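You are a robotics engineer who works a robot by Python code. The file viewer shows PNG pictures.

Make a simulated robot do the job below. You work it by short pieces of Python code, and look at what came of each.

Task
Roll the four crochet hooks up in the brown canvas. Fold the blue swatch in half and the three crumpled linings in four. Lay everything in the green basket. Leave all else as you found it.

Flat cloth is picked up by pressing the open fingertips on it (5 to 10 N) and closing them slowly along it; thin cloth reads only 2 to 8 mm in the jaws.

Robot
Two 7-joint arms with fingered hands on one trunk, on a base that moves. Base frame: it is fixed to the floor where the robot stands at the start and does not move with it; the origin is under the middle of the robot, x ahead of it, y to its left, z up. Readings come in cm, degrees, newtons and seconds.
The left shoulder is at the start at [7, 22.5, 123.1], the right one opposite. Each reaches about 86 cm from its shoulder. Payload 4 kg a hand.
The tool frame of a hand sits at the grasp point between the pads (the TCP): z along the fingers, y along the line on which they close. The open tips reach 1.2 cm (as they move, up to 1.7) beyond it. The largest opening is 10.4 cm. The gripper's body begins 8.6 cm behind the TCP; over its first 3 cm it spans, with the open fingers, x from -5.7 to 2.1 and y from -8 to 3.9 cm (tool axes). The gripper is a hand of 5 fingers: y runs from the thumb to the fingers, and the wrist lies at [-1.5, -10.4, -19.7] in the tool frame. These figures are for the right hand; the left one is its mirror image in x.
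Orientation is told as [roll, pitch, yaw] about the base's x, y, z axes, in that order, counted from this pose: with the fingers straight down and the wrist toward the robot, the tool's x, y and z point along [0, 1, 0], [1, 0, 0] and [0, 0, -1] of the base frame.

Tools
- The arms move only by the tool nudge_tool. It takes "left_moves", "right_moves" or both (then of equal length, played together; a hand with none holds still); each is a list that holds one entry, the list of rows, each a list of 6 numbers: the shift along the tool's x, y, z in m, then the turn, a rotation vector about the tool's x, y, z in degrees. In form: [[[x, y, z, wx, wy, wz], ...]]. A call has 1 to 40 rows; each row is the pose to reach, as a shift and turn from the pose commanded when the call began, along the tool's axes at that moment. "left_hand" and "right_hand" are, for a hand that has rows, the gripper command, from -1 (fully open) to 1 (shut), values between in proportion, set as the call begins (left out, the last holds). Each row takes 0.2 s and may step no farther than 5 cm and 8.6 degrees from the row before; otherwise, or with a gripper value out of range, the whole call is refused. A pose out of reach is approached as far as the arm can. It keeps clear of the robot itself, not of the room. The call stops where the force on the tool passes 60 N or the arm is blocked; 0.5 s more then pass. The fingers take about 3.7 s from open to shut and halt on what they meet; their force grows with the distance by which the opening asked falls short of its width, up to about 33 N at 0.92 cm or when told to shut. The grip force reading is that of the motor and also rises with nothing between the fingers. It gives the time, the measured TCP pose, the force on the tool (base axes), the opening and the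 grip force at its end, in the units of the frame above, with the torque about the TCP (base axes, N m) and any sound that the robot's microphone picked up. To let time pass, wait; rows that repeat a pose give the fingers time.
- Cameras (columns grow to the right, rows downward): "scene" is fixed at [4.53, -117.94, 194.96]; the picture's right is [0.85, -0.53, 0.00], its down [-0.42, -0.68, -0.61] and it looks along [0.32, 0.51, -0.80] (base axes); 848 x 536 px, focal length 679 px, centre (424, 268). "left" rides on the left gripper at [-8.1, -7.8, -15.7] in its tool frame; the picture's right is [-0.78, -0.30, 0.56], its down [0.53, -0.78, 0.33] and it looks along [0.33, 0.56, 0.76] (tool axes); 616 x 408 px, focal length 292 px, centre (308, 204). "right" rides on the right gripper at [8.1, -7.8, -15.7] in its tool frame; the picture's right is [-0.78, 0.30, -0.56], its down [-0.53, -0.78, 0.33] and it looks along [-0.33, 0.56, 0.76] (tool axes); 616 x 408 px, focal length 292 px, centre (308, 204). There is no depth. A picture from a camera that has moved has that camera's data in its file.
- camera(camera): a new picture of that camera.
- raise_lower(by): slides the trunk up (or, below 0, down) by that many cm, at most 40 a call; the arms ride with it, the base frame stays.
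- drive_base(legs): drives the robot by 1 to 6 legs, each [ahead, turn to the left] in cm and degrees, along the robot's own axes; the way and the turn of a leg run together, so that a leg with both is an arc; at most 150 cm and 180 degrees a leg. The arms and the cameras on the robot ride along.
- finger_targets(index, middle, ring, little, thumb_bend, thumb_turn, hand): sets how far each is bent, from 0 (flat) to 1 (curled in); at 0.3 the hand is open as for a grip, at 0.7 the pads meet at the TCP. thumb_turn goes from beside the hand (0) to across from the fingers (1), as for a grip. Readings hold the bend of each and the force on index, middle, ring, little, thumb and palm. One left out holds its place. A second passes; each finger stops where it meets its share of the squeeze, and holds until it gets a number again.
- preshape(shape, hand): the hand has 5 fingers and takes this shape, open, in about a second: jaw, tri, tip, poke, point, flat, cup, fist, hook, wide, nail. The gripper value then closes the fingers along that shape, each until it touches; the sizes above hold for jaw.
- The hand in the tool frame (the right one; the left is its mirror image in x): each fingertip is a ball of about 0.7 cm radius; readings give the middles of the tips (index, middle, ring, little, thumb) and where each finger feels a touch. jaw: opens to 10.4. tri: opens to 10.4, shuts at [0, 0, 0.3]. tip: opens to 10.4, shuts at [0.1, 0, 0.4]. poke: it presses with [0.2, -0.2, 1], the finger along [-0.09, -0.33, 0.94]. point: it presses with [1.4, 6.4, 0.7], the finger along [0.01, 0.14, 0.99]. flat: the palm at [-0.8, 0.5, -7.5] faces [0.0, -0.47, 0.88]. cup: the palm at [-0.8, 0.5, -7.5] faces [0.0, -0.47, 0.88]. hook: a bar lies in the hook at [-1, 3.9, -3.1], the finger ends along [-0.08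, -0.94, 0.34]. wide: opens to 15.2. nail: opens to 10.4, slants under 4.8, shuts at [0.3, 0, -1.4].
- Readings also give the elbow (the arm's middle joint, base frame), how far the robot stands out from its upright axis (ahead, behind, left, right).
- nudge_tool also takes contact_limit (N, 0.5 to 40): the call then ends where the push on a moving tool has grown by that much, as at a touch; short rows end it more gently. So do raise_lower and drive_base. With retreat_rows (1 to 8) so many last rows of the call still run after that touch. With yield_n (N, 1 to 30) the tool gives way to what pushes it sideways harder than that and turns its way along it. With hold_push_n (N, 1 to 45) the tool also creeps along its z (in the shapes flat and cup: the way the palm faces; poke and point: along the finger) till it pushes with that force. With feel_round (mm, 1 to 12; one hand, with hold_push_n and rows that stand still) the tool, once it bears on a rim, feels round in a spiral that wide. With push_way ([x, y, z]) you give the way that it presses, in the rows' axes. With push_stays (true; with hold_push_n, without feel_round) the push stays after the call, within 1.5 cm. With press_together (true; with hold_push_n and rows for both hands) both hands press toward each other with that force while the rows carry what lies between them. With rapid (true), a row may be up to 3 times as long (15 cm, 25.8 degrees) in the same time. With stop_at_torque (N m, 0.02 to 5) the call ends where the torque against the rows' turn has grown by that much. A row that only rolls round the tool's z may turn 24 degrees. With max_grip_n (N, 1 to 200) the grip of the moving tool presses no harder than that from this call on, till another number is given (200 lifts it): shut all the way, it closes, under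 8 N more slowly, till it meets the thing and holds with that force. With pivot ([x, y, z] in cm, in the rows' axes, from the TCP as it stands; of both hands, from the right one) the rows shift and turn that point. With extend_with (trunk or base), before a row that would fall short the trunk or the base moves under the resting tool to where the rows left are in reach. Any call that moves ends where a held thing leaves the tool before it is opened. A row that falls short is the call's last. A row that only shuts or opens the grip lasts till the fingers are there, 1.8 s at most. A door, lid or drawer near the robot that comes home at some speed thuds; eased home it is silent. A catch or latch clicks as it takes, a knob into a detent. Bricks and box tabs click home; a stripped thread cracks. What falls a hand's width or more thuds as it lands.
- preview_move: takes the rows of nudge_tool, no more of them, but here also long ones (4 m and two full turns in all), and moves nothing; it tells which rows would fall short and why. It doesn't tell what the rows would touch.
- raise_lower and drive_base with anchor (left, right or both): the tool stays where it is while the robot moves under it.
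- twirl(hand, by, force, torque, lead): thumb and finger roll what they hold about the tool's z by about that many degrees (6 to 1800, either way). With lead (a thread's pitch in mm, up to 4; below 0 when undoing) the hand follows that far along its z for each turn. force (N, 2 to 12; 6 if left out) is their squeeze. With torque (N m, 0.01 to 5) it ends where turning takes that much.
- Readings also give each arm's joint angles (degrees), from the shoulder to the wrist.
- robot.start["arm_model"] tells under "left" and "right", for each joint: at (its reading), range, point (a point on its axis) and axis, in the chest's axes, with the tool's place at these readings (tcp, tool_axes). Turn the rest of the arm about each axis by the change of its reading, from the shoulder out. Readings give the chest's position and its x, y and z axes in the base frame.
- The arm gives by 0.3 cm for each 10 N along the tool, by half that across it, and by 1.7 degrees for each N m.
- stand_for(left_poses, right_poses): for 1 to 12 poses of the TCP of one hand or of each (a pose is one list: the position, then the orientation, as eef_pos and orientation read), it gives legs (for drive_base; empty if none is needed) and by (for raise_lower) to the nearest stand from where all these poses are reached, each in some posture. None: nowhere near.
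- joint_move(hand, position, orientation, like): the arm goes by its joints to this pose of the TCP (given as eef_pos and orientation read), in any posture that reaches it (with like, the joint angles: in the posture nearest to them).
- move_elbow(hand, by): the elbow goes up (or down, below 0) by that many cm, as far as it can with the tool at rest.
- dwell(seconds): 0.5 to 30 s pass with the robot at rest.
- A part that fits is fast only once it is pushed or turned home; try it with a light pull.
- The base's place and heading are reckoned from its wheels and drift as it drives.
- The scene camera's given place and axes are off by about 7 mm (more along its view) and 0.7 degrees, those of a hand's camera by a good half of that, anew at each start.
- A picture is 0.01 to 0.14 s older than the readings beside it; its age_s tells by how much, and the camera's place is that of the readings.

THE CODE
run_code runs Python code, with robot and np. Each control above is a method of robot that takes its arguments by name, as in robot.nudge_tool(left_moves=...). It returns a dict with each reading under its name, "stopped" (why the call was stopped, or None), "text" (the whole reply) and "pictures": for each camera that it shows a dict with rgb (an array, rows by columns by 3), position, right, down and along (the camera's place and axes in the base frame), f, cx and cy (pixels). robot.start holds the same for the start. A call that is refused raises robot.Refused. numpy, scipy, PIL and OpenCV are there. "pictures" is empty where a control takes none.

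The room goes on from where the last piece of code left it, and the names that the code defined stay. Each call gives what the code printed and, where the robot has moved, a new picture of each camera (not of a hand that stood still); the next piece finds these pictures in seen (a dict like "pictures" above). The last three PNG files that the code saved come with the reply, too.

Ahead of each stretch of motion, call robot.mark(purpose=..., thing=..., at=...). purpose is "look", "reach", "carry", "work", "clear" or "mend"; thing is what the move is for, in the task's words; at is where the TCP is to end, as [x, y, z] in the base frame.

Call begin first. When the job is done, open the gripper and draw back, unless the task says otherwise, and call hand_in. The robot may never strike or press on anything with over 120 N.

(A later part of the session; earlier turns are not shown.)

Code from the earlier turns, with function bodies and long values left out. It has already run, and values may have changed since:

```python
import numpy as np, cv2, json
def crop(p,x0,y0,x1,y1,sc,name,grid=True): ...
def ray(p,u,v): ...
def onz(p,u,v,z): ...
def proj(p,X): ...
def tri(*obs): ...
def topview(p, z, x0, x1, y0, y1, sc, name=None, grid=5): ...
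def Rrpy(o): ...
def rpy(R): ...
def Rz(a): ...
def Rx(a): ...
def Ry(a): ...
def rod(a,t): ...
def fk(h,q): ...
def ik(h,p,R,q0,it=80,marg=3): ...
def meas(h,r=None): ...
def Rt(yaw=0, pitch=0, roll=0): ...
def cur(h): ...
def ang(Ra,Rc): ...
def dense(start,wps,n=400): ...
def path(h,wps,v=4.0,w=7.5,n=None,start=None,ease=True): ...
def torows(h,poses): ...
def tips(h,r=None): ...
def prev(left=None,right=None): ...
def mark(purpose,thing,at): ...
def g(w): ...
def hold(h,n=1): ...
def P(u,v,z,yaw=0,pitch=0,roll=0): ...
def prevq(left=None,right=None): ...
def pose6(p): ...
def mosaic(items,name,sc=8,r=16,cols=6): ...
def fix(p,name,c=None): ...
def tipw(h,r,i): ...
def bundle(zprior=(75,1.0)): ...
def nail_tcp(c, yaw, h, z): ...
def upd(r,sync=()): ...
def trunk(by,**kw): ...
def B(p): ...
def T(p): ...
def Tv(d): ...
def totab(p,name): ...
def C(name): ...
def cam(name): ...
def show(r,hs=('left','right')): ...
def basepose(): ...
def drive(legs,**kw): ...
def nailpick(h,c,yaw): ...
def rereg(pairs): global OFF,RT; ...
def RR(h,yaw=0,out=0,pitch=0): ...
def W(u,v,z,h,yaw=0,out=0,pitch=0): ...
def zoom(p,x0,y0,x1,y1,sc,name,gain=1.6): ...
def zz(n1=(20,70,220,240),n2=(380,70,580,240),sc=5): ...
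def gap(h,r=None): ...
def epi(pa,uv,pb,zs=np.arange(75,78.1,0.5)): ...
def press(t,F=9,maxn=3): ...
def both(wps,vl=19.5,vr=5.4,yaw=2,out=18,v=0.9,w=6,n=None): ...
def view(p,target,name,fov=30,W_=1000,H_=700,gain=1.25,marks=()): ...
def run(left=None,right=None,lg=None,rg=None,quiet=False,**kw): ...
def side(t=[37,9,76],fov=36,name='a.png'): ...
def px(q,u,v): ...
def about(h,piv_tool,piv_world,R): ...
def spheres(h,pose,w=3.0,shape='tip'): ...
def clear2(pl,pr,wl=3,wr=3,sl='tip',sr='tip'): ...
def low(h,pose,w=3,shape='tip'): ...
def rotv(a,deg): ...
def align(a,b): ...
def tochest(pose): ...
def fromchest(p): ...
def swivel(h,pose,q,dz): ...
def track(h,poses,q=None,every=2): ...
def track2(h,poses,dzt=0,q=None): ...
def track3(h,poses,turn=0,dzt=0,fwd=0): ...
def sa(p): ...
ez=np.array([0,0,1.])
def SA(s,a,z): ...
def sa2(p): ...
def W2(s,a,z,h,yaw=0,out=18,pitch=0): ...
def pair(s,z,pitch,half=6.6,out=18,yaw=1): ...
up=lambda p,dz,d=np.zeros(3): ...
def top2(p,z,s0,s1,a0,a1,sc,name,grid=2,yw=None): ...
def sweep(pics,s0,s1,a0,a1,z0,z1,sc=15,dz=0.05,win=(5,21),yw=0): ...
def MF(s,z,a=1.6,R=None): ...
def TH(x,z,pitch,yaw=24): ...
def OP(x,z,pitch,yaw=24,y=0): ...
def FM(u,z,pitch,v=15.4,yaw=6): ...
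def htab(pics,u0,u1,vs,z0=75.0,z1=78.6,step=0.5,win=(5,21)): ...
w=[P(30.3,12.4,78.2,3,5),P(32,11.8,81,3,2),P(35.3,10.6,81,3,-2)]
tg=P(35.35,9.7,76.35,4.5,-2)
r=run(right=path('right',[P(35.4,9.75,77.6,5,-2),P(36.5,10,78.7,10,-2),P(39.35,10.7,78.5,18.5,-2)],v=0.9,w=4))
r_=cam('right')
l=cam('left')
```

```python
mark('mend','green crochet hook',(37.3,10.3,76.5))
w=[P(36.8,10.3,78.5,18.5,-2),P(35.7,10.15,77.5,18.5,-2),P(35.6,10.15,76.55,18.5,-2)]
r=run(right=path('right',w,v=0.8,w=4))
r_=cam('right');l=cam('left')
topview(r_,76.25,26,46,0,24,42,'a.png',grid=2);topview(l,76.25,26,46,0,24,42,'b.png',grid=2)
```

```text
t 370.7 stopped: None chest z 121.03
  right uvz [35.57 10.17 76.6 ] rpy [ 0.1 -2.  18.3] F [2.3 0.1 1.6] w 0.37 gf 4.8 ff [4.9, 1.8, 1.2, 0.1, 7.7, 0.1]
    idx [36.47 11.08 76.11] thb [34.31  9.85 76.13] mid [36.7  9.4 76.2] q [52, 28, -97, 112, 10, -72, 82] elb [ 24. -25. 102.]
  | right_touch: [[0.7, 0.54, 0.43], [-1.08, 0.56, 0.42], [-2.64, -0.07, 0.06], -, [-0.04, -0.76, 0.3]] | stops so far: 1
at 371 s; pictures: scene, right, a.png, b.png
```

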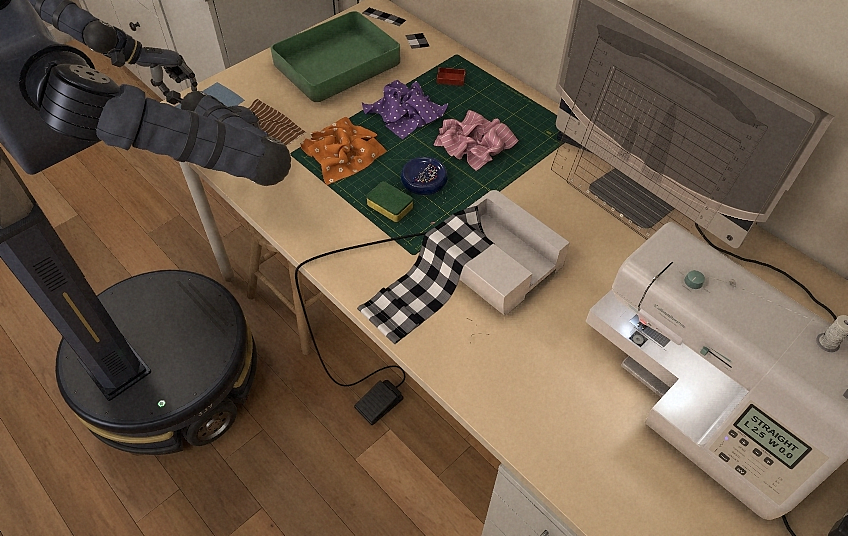

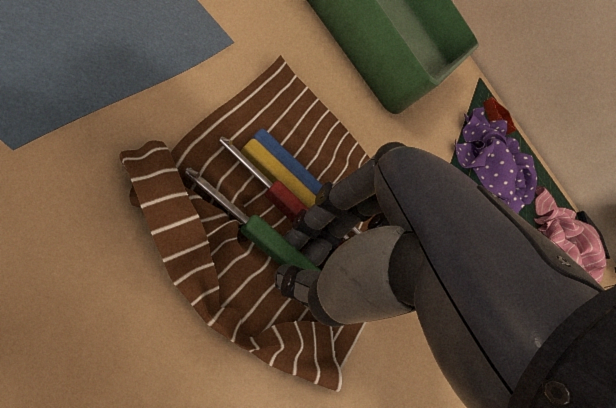

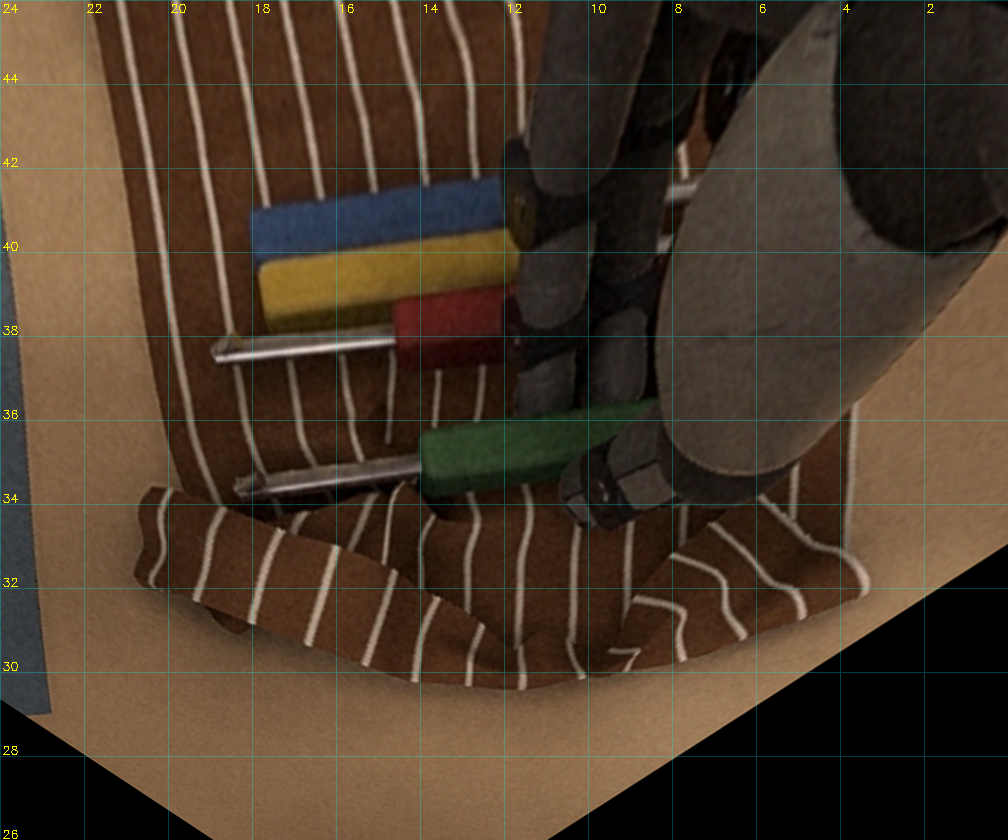

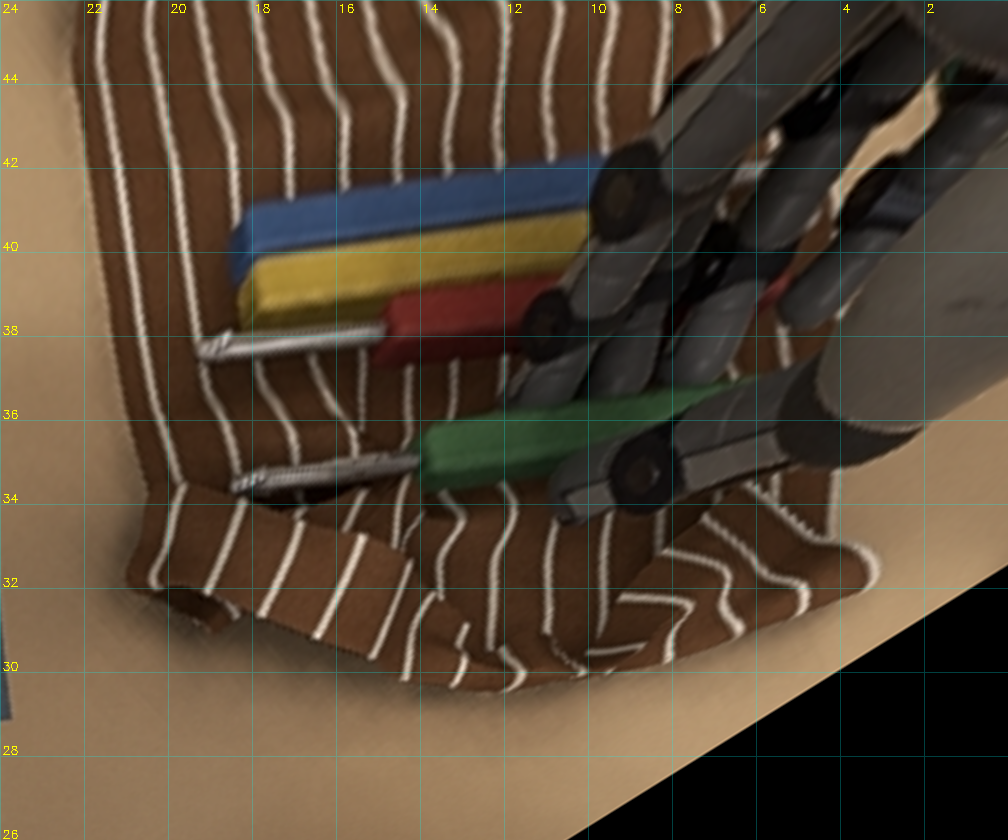

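```python
th2=np.array([0.05,-1.75,0.3])
def TH2(u,v,z,pitch,yaw): return about('right',th2,(u,v,z),Rt(yaw,pitch))
r=run(right=hold('right',3),rg=g(2.0),max_grip_n=20,quiet=True)
print(r['right_fingertips'])
w=[TH2(33.95,9.8,76.22,-14,14),TH2(34.1,9.8,76.22,-26,8),TH2(36.15,10.0,76.22,-26,6)]
mark('work','green crochet hook',w[-1][0])
r=run(right=path('right',w,v=0.45,w=6))
r_=cam('right');l=cam('left')
topview(r_,76.25,26,46,0,24,42,'a.png',grid=2);topview(l,76.25,26,46,0,24,42,'b.png',grid=2)
```

```text
[[0.63, 1.62, 0.35], [-1.05, 1.72, 0.36], [-2.65, 1.7, 0.03], [-4.21, 1.99, -1.13], [-0.02, -1.74, 0.35]]
t 375.2 stopped: None chest z 120.99
  right uvz [37.57 10.14 77.33] rpy [ -0.1 -25.9   5.9] F [-0.9  1.6 -0.4] w 1.98 gf 0.0 ff [0.1, 0.0, 0.0, 0.0, 0.3, 0.0]
    idx [39.11 10.93 77.72] thb [36.17  9.97 76.26] mid [39.4  9.3 77.8] q [42, 25, -100, 109, -26, -84, 99] elb [ 21. -23.  98.]
  | stops so far: 1
at 376 s; pictures: scene, right, a.png, b.png
```

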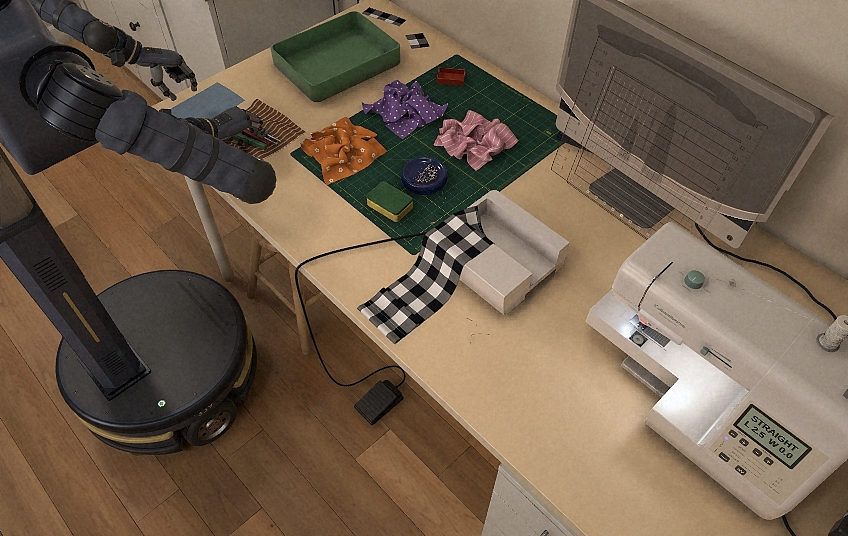

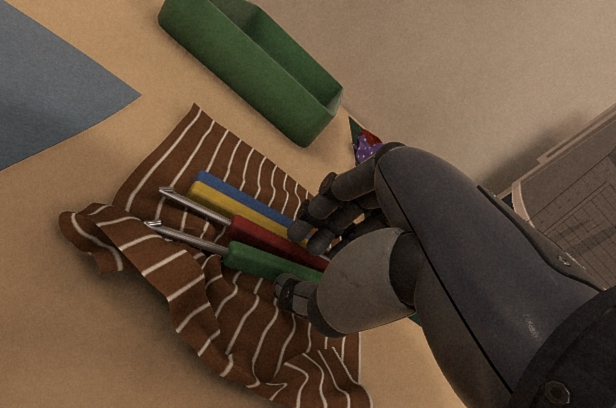

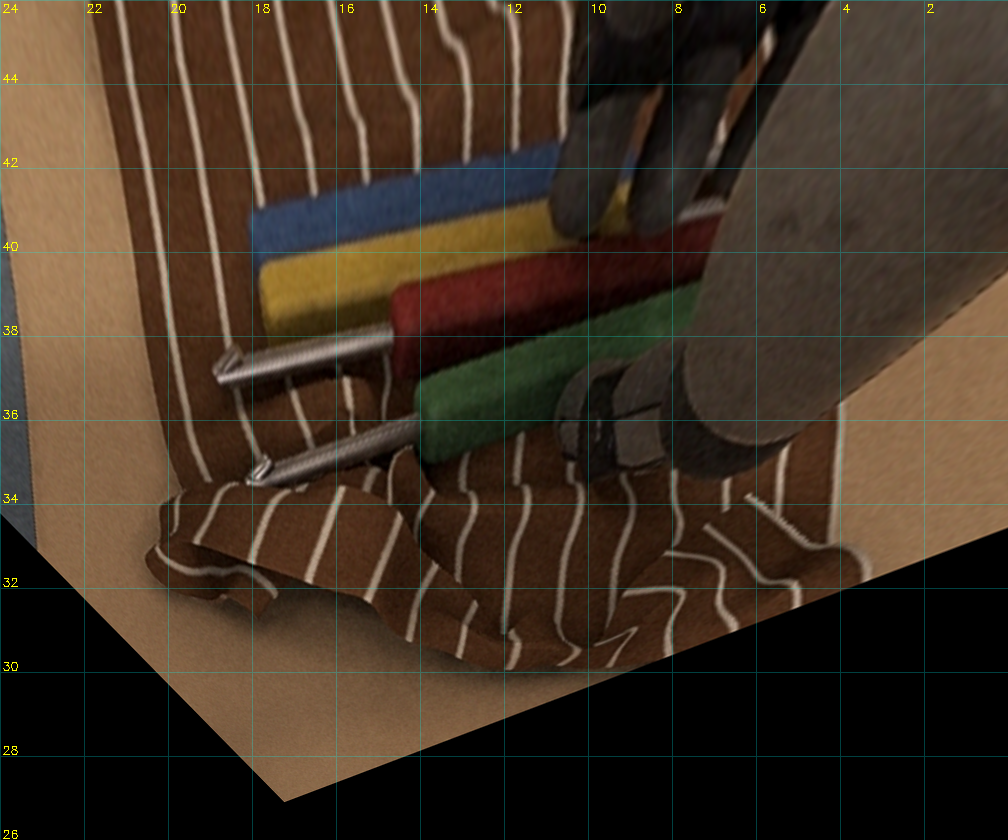

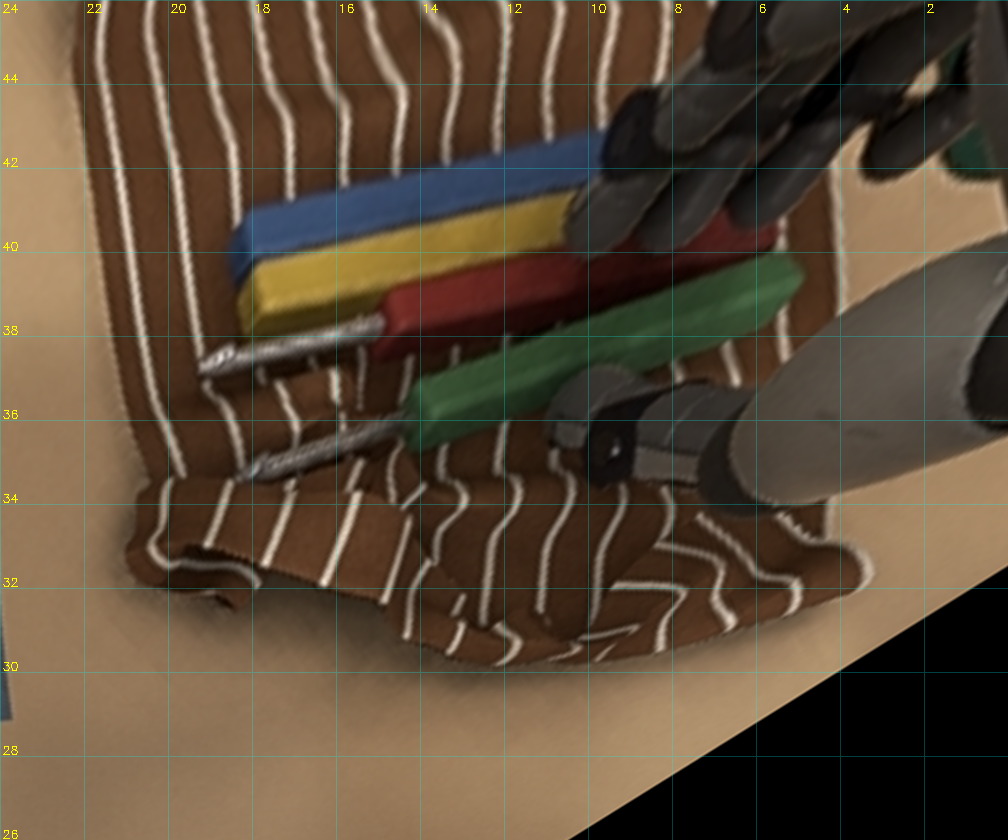

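```python
tg=P(39.15,13.0,76.42,17,0)
w=[(cur('right')[0]+[-0.4,0,1.5],Rt(8,-20)),P(38.8,12.6,79.3,15,-4),P(39.1,13.0,78.5,17,0)]
mark('reach','four crochet hooks',tg[0])
r=run(right=path('right',w,n=10),rg=g(7.3),max_grip_n=20,quiet=True)
r=run(right=path('right',[tg],v=0.6))
print(r['right_fingertips'])
r_=cam('right');l=cam('left')
view(r_,(38.5,13,76),'a.png',fov=50,W_=1000,H_=650);view(l,(38.5,13,76),'b.png',fov=35,W_=1000,H_=650)
```

```text
t 379.6 stopped: None chest z 121.03
  right uvz [39.14 13.02 76.48] rpy [-0.2  0.  16.8] F [-0.3 -0.1  1.4] w 7.44 gf 0.1 ff [0.0, 0.0, 0.1, 0.0, 0.1, 0.0]
    idx [43.1  14.81 76.05] thb [34.84 11.72 76.21] mid [43.6 13.2 76.1] q [53, 22, -93, 102, 16, -71, 78] elb [ 26. -22. 102.]
  | stops so far: 1
[[0.57, 4.31, 0.43], [-1.14, 4.36, 0.39], [-2.67, 4.4, 0.13], [-4.25, 4.48, -1.25], [0.0, -4.49, 0.27]]
at 380 s; pictures: scene, right, a.png, b.png
```

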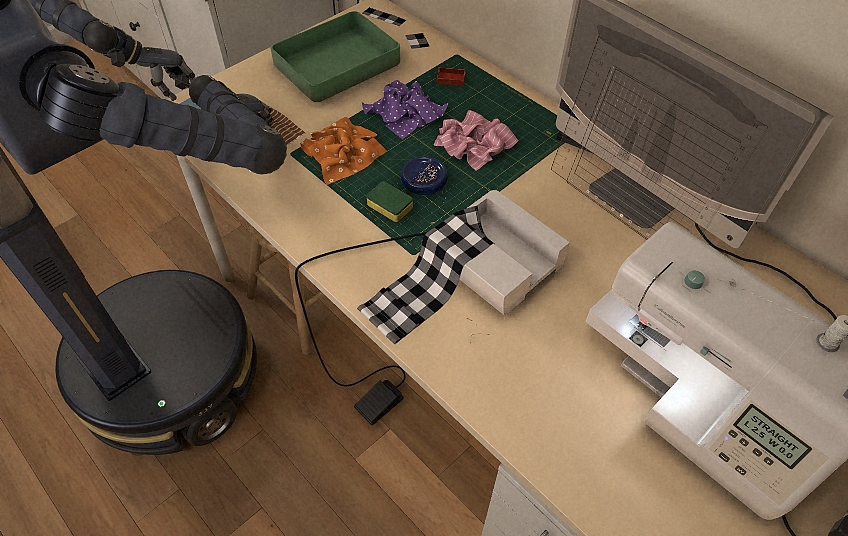

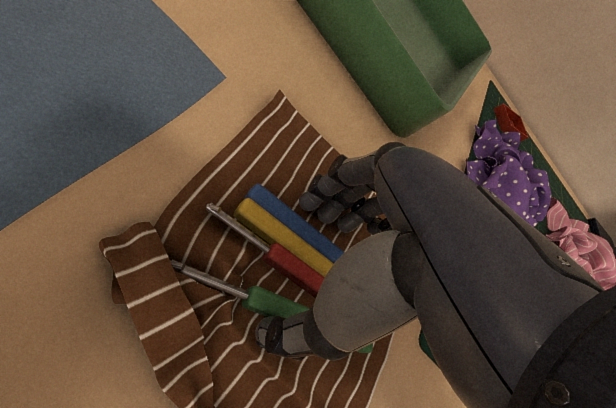

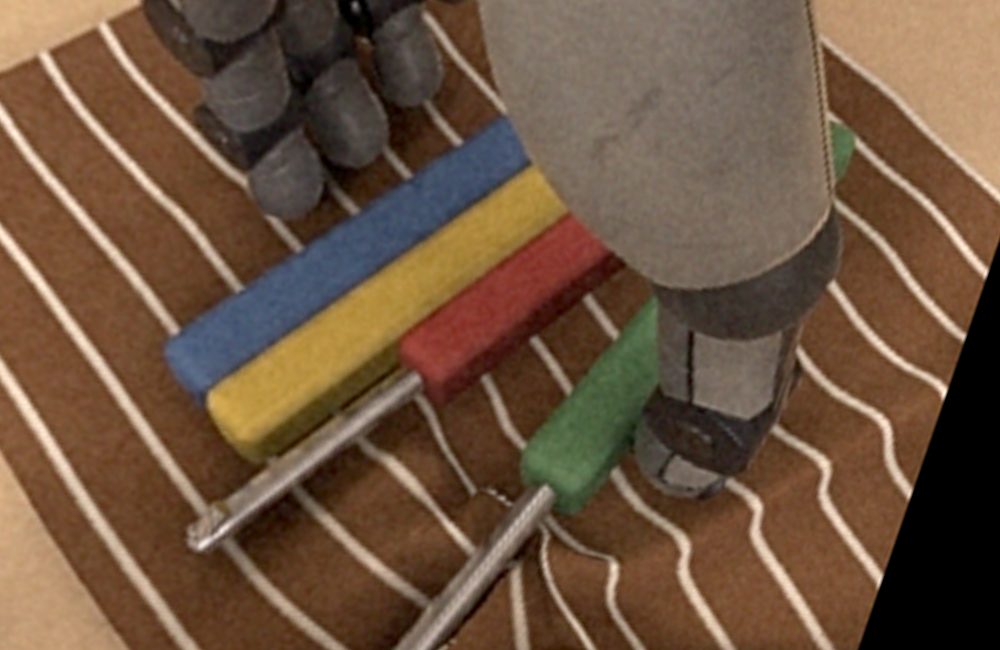

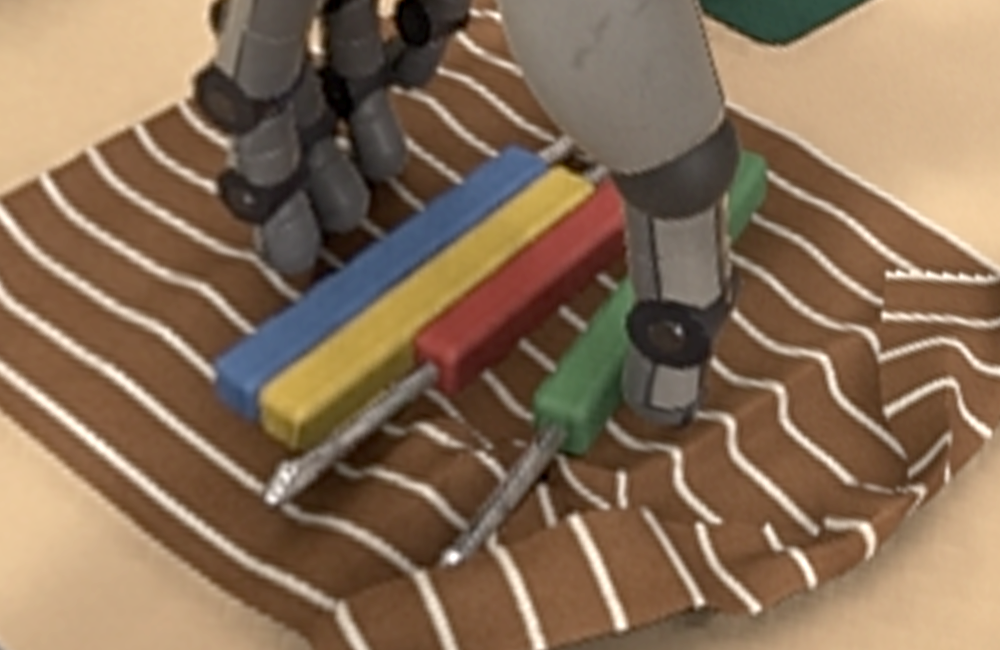

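```python
mark('work','four crochet hooks',(37.3,12.6,76.45))
r=run(right=hold('right',11),rg=1,max_grip_n=3)
print(r['right_fingertips'])
r_=cam('right');l=cam('left')
view(r_,(38.5,13,76),'a.png',fov=50,W_=1000,H_=650);topview(l,76.25,26,46,0,24,42,'b.png',grid=2)
```

```text
t 386.9 stopped: None chest z 121.03
  right uvz [39.14 13.03 76.49] rpy [-0.2 -0.1 16.8] F [-0.3 -0.1  1.6] w 4.36 gf 2.7 ff [1.8, 1.4, 0.8, 0.1, 4.1, 0.0]
    idx [41.37 14.28 76.11] thb [35.57 11.98 76.18] mid [41.7 12.7 76. ] q [53, 22, -93, 102, 16, -71, 78] elb [ 26. -22. 102.]
  | right_touch: [[0.6, 1.86, 0.4], [-1.06, 1.79, 0.32], [-2.66, 1.65, 0.23], -, [-0.02, -3.14, 0.31]] | stops so far: 1
[[0.55, 2.49, 0.38], [-1.09, 2.38, 0.45], [-2.8, 2.29, 0.04], [-4.27, 4.25, -1.22], [0.03, -3.72, 0.3]]
at 387 s; pictures: scene, right, a.png, b.png
```

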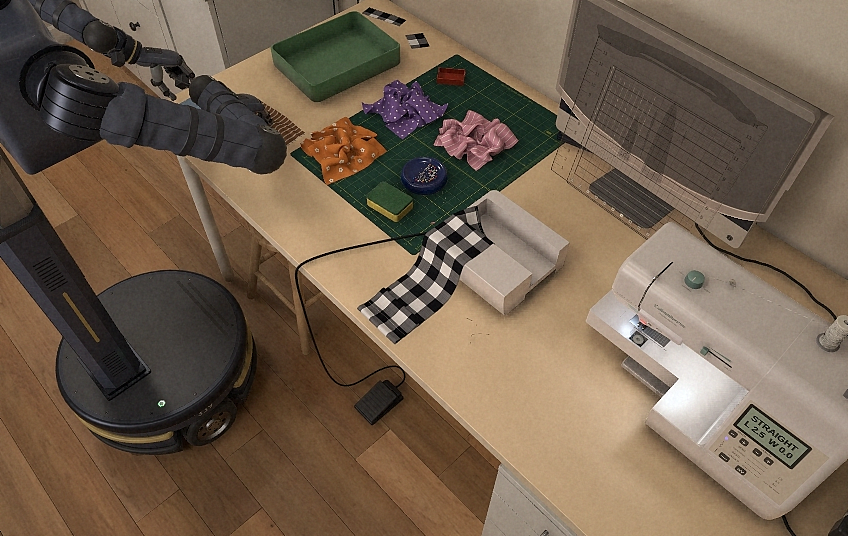

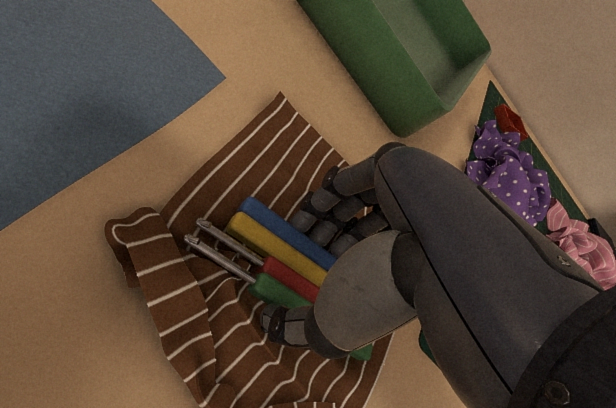

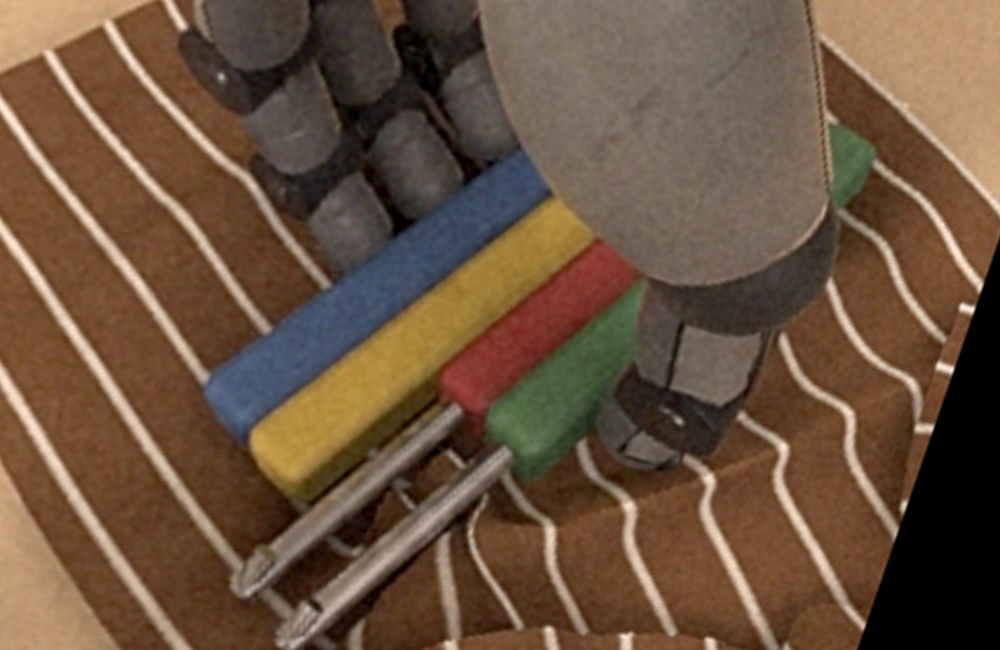

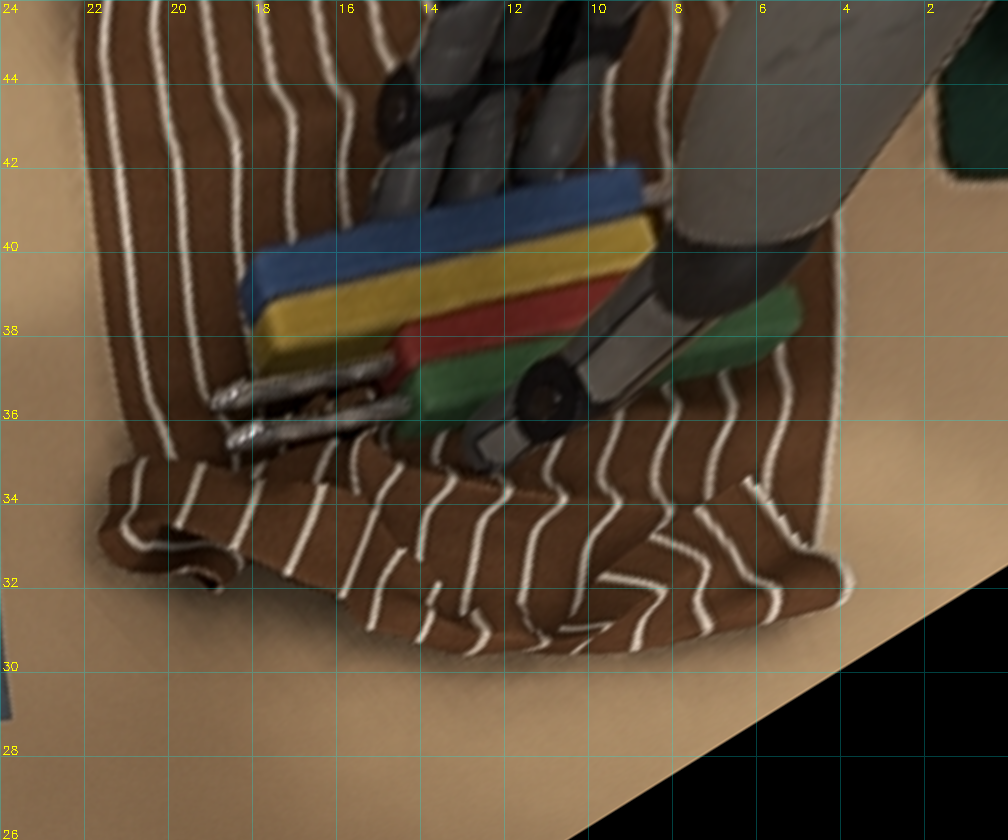

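```python
def rot_about(pose,c,deg,d=(0,0,0)):
    M=Rz(deg);c=np.array(c,float);return (M@(pose[0]-c)+c+np.array(d,float),M@pose[1])
p0=cur('right');c=(36.1,14.4,76)
w=[rot_about(p0,c,0,(-0.1,0,0.6)),rot_about(p0,c,-8,(-1.4,-0.1,0.6)),rot_about(p0,c,-8,(-1.4,-0.1,0.0))]
r=run(right=path('right',w,v=0.4,w=2))
print(r['right_fingertips'])
r_=cam('right');l=cam('left')
view(r_,(37.5,13,76),'a.png',fov=55,W_=1000,H_=650);topview(l,76.25,26,46,0,24,42,'b.png',grid=2)
```

```text
t 391.6 stopped: None chest z 120.92
  right uvz [37.57 12.55 76.56] rpy [ 0.  -0.2  9.1] F [ 1.1 -0.6  0.9] w 4.36 gf 3.2 ff [1.8, 1.6, 0.9, 0.0, 4.4, 0.0]
    idx [39.94 13.49 76.19] thb [33.89 11.99 76.25] mid [40.1 11.9 76.1] q [50, 21, -93, 105, 12, -79, 85] elb [ 25. -21. 101.]
  | right_touch: [[0.6, 1.89, 0.37], [-1.06, 1.84, 0.45], [-2.74, 1.62, 0.36], -, [-0.02, -3.02, 0.27]] | stops so far: 1
[[0.55, 2.49, 0.38], [-1.09, 2.38, 0.45], [-2.85, 2.21, -0.04], [-4.27, 4.25, -1.22], [0.03, -3.72, 0.3]]
at 392 s; pictures: scene, right, a.png, b.png
```

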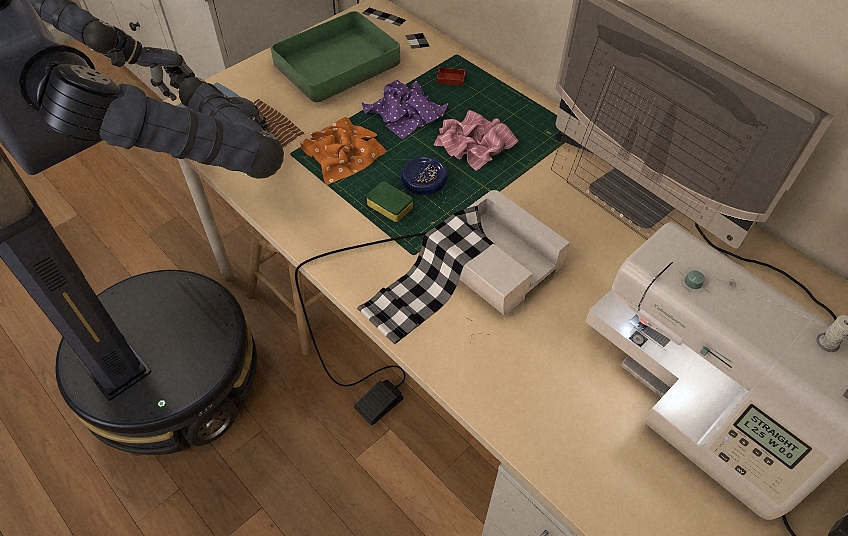

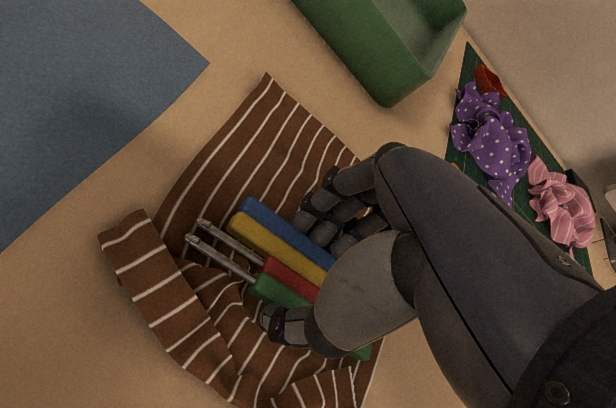

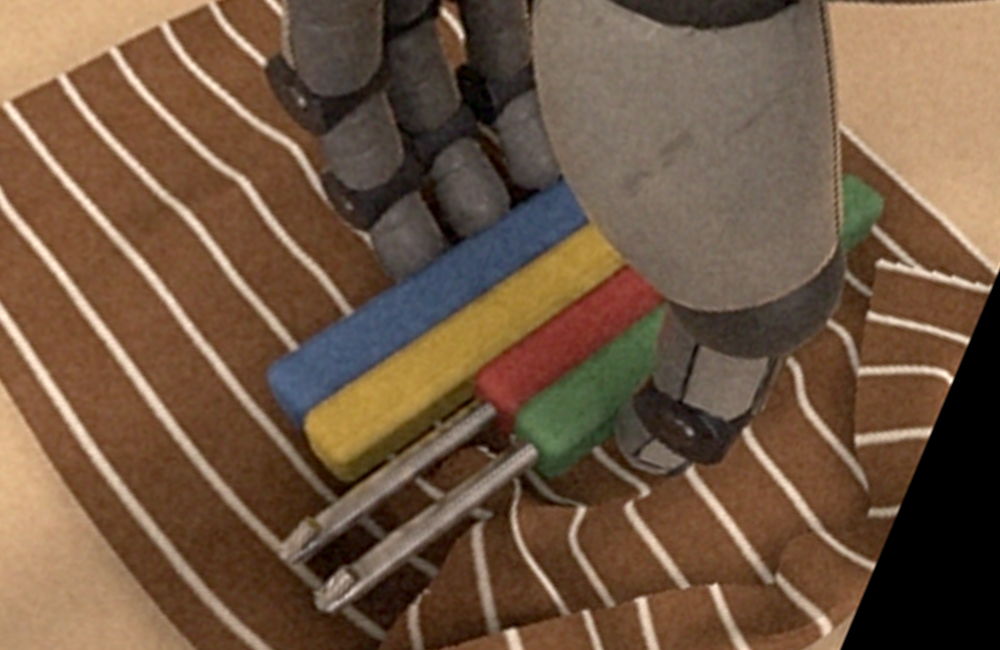

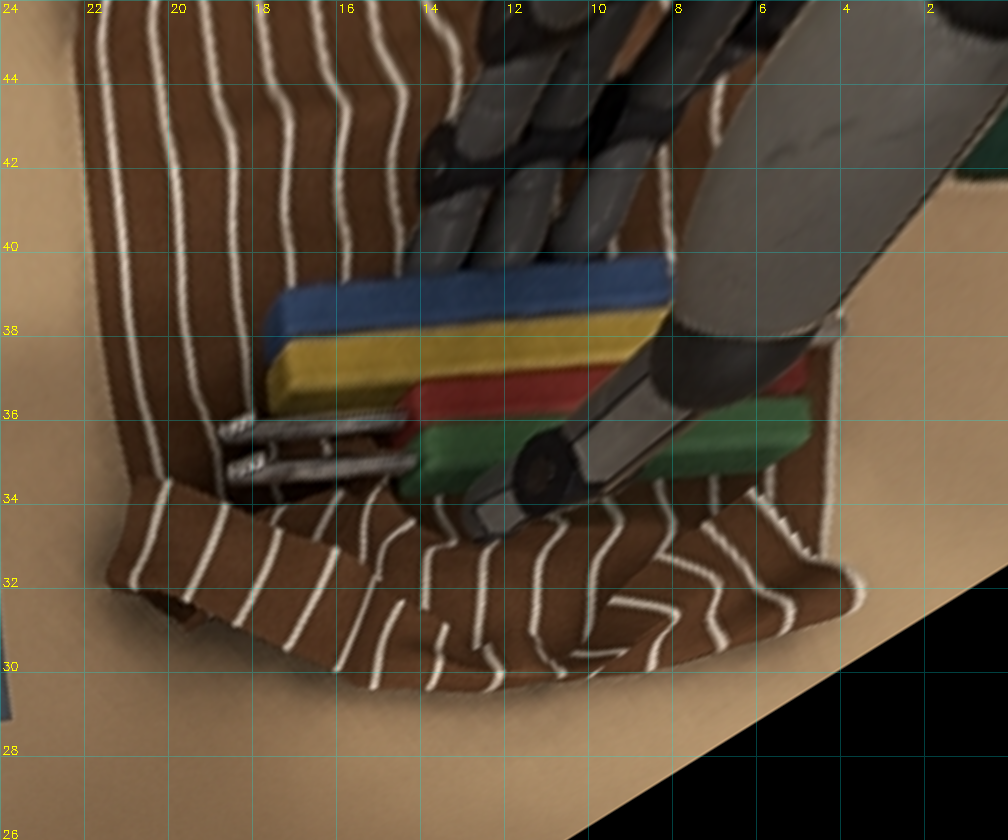

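```python
th3=np.array([0.03,-2.95,0.3])
def TH3(u,v,z,pitch=0,yaw=3): return about('right',th3,(u,v,z),Rt(yaw,pitch))
r=run(right=hold('right',3),rg=g(5.7),max_grip_n=20,quiet=True)
mark('reach','yellow and blue crochet hooks',TH3(37.5,15.8,76.15)[0])
r=run(right=path('right',[(cur('right')[0]+ez*1.9,cur('right')[1])],n=3),quiet=True)
r=run(right=path('right',[TH3(35.5,14.5,78.3,0,5),TH3(36.35,15.8,77.7)],n=6),rg=g(4.4),max_grip_n=20)
print(r['right_fingertips'])
r_=cam('right');l=cam('left')
topview(r_,76.25,26,46,0,24,42,'a.png',grid=2);topview(l,76.25,26,46,0,24,42,'b.png',grid=2)
```

```text
t 398.2 stopped: None chest z 120.96
  right uvz [39.3  15.93 78.08] rpy [0.  0.  3.2] F [0.4 0.5 1.6] w 4.42 gf 0.0 ff [0.0, 0.0, 0.1, 0.1, 0.0, 0.0]
    idx [42.19 16.63 77.73] thb [36.33 15.74 77.76] mid [42.2 15.  77.7] q [52, 14, -90, 99, 15, -84, 87] elb [ 26. -17. 101.]
  | stops so far: 1
[[0.54, 2.93, 0.35], [-1.11, 2.87, 0.34], [-2.78, 3.05, 0.11], [-4.39, 3.23, -1.21], [-0.02, -2.97, 0.32]]
at 398 s; pictures: scene, right, a.png, b.png
```

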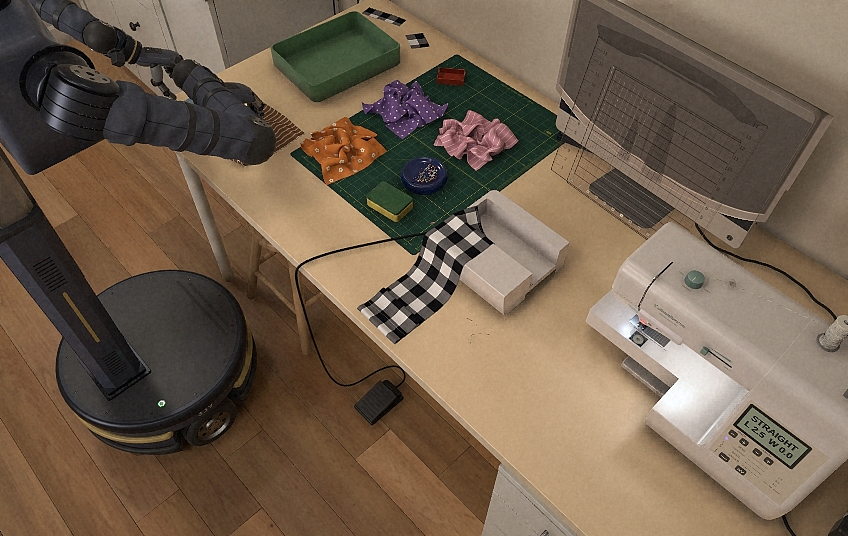

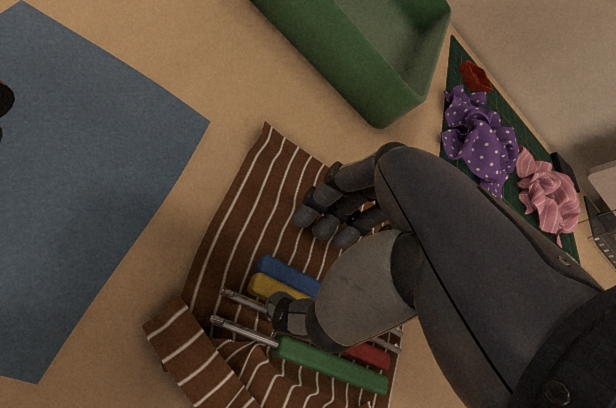

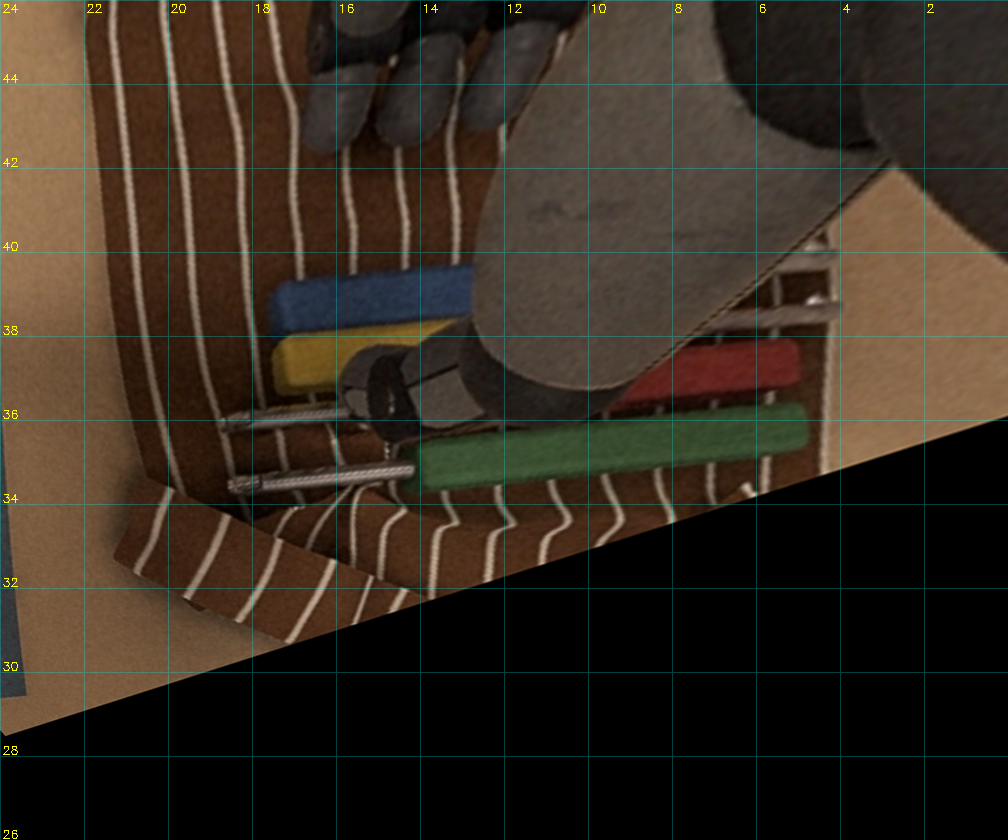

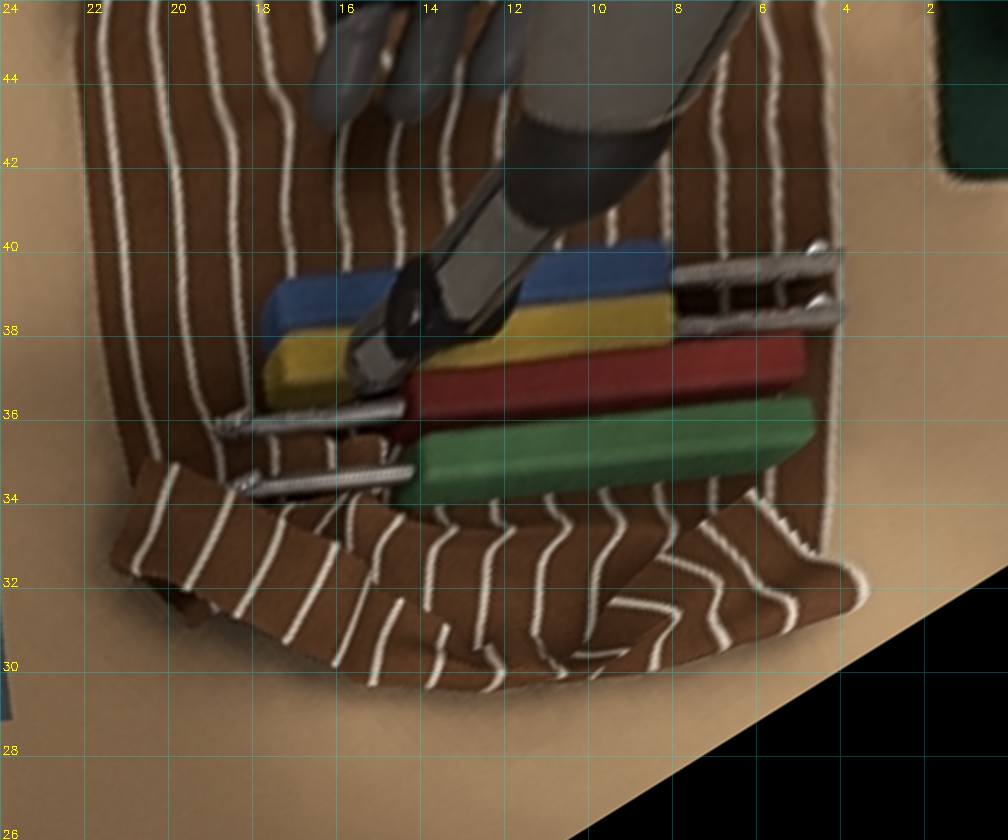

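```python
w=[TH3(36.25,15.85,76.86),TH3(37.1,15.85,76.8),TH3(37.45,15.85,76.5),TH3(37.6,15.85,76.15)]
r=run(right=path('right',w,v=0.3))
r_=cam('right');l=cam('left')
view(r_,(38,14,76),'a.png',fov=50,W_=1000,H_=650);topview(l,76.25,26,46,0,24,42,'b.png',grid=2)
```

```text
t 400.7 stopped: None chest z 120.96
  right uvz [40.57 16.04 76.52] rpy [0.  0.  3.2] F [-0.4 -0.   0. ] w 4.44 gf 0.0 ff [0.0, 0.0, 0.0, 0.1, 0.0, 0.0]
    idx [43.46 16.74 76.17] thb [37.6  15.85 76.2 ] mid [43.5 15.1 76.2] q [51, 13, -90, 94, 14, -81, 86] elb [ 26. -16. 100.]
  | stops so far: 1
at 401 s; pictures: scene, right, a.png, b.png
```

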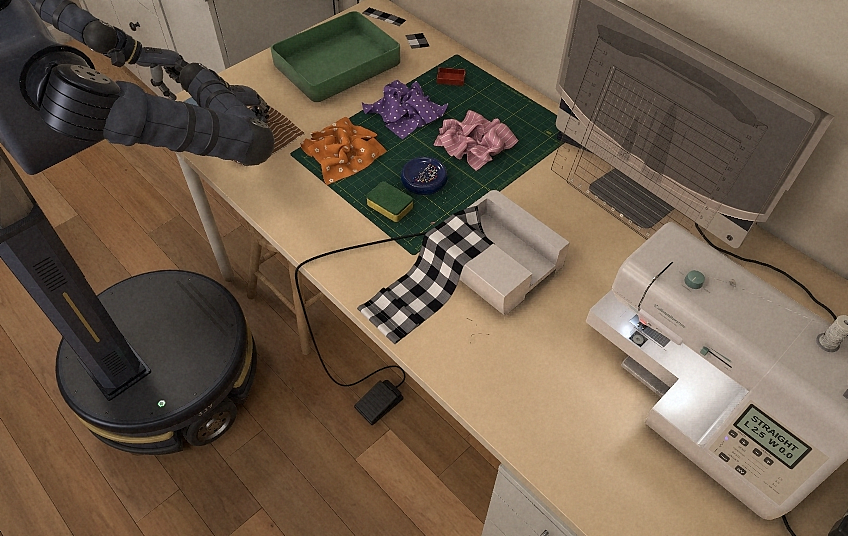

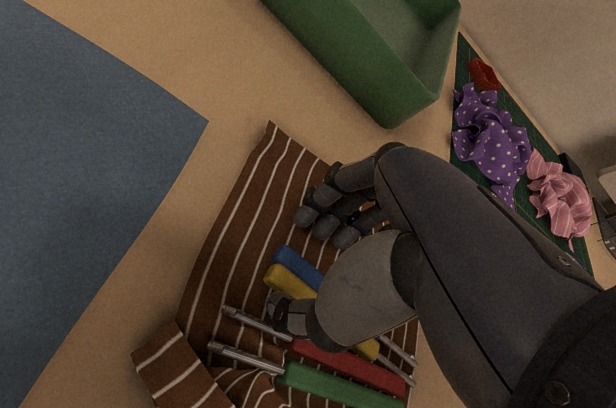

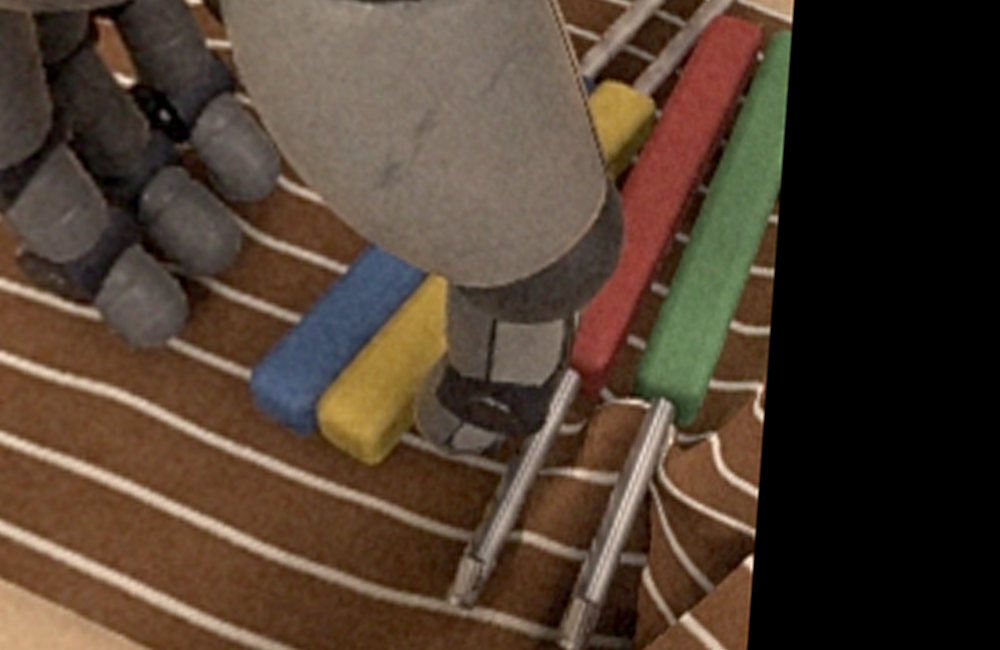

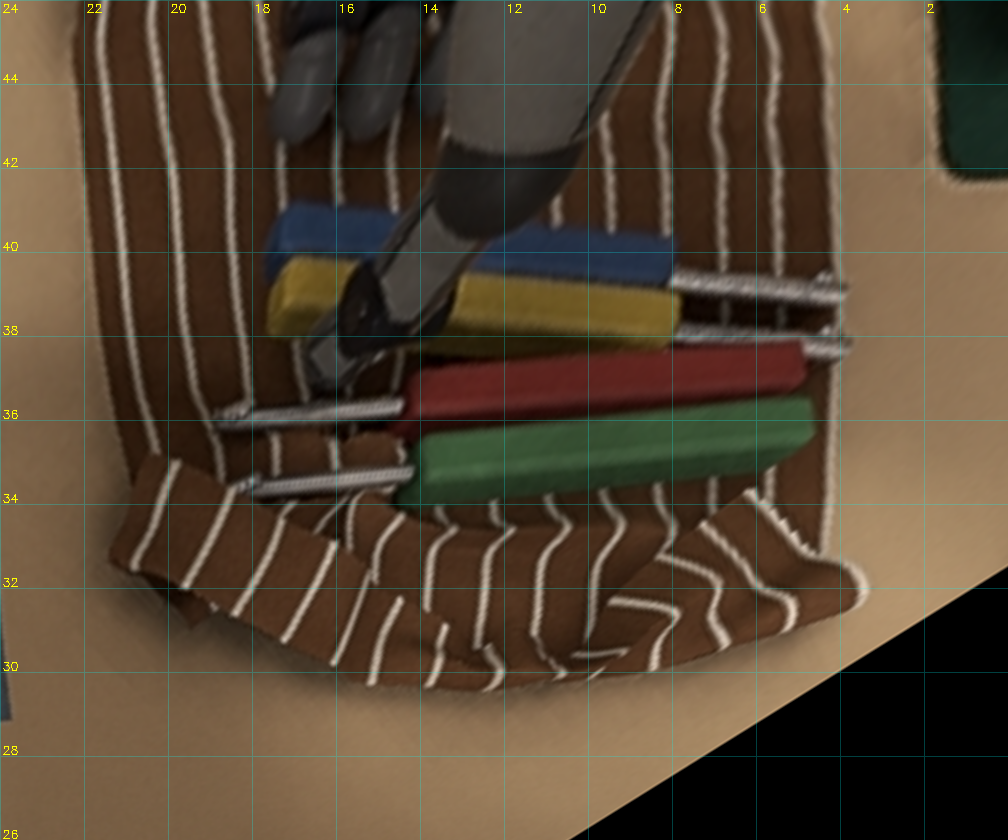

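```python
r=run(right=path('right',[P(40.55,16.0,76.4,3,0)],n=2)+[P(40.55,16.0,76.4,3,0)]*6,rg=1,max_grip_n=5)
print(r['right_fingertips'])
mark('carry','yellow and blue crochet hooks',(35.6,16.5,77.7))
r=run(right=path('right',[P(40.6,16.0,78.4,3,0)],v=0.5))
r_=cam('right');l=cam('left')
qr=view(r_,(38.5,13,77),'a.png',fov=60,W_=1000,H_=650);ql=view(l,(38.5,12,77),'b.png',fov=40,W_=1000,H_=650)
```

```text
t 407.3 stopped: None chest z 120.96
  right uvz [40.57 16.05 76.52] rpy [0.  0.  3.2] F [-0.5  0.   0. ] w 2.27 gf 4.9 ff [2.3, 1.3, 0.9, 0.0, 4.7, 0.0]
    idx [42.44 16.75 76.12] thb [38.56 15.98 76.24] mid [42.2 15.  76.1] q [51, 13, -90, 94, 14, -81, 86] elb [ 26. -16. 100.]
  | right_touch: [[0.71, 1.42, 0.4], [-0.99, 0.98, 0.42], [-2.66, 0.69, 0.19], -, [-0.14, -1.31, 0.3]] | stops so far: 1
[[0.59, 1.91, 0.4], [-1.11, 1.53, 0.47], [-2.68, 1.15, 0.1], [-4.29, 1.44, -1.2], [0.04, -2.01, 0.28]]
t 409.1 stopped: None chest z 120.96
  right uvz [40.64 16.07 78.47] rpy [0.  0.  3.2] F [-1.  -0.1 -0.4] w 2.16 gf 5.2 ff [2.5, 1.7, 0.2, 0.0, 4.1, 0.0]
    idx [42.52 16.76 78.07] thb [38.64 15.95 78.16] mid [42.2 15.  78. ] q [52, 13, -88, 97, 15, -83, 86] elb [ 26. -17. 101.]
  | right_touch: [[0.67, 1.38, 0.45], [-0.93, 1.09, 0.43], -, -, [-0.05, -1.44, 0.35]] | stops so far: 1
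at 410 s; pictures: scene, right, a.png, b.png
```

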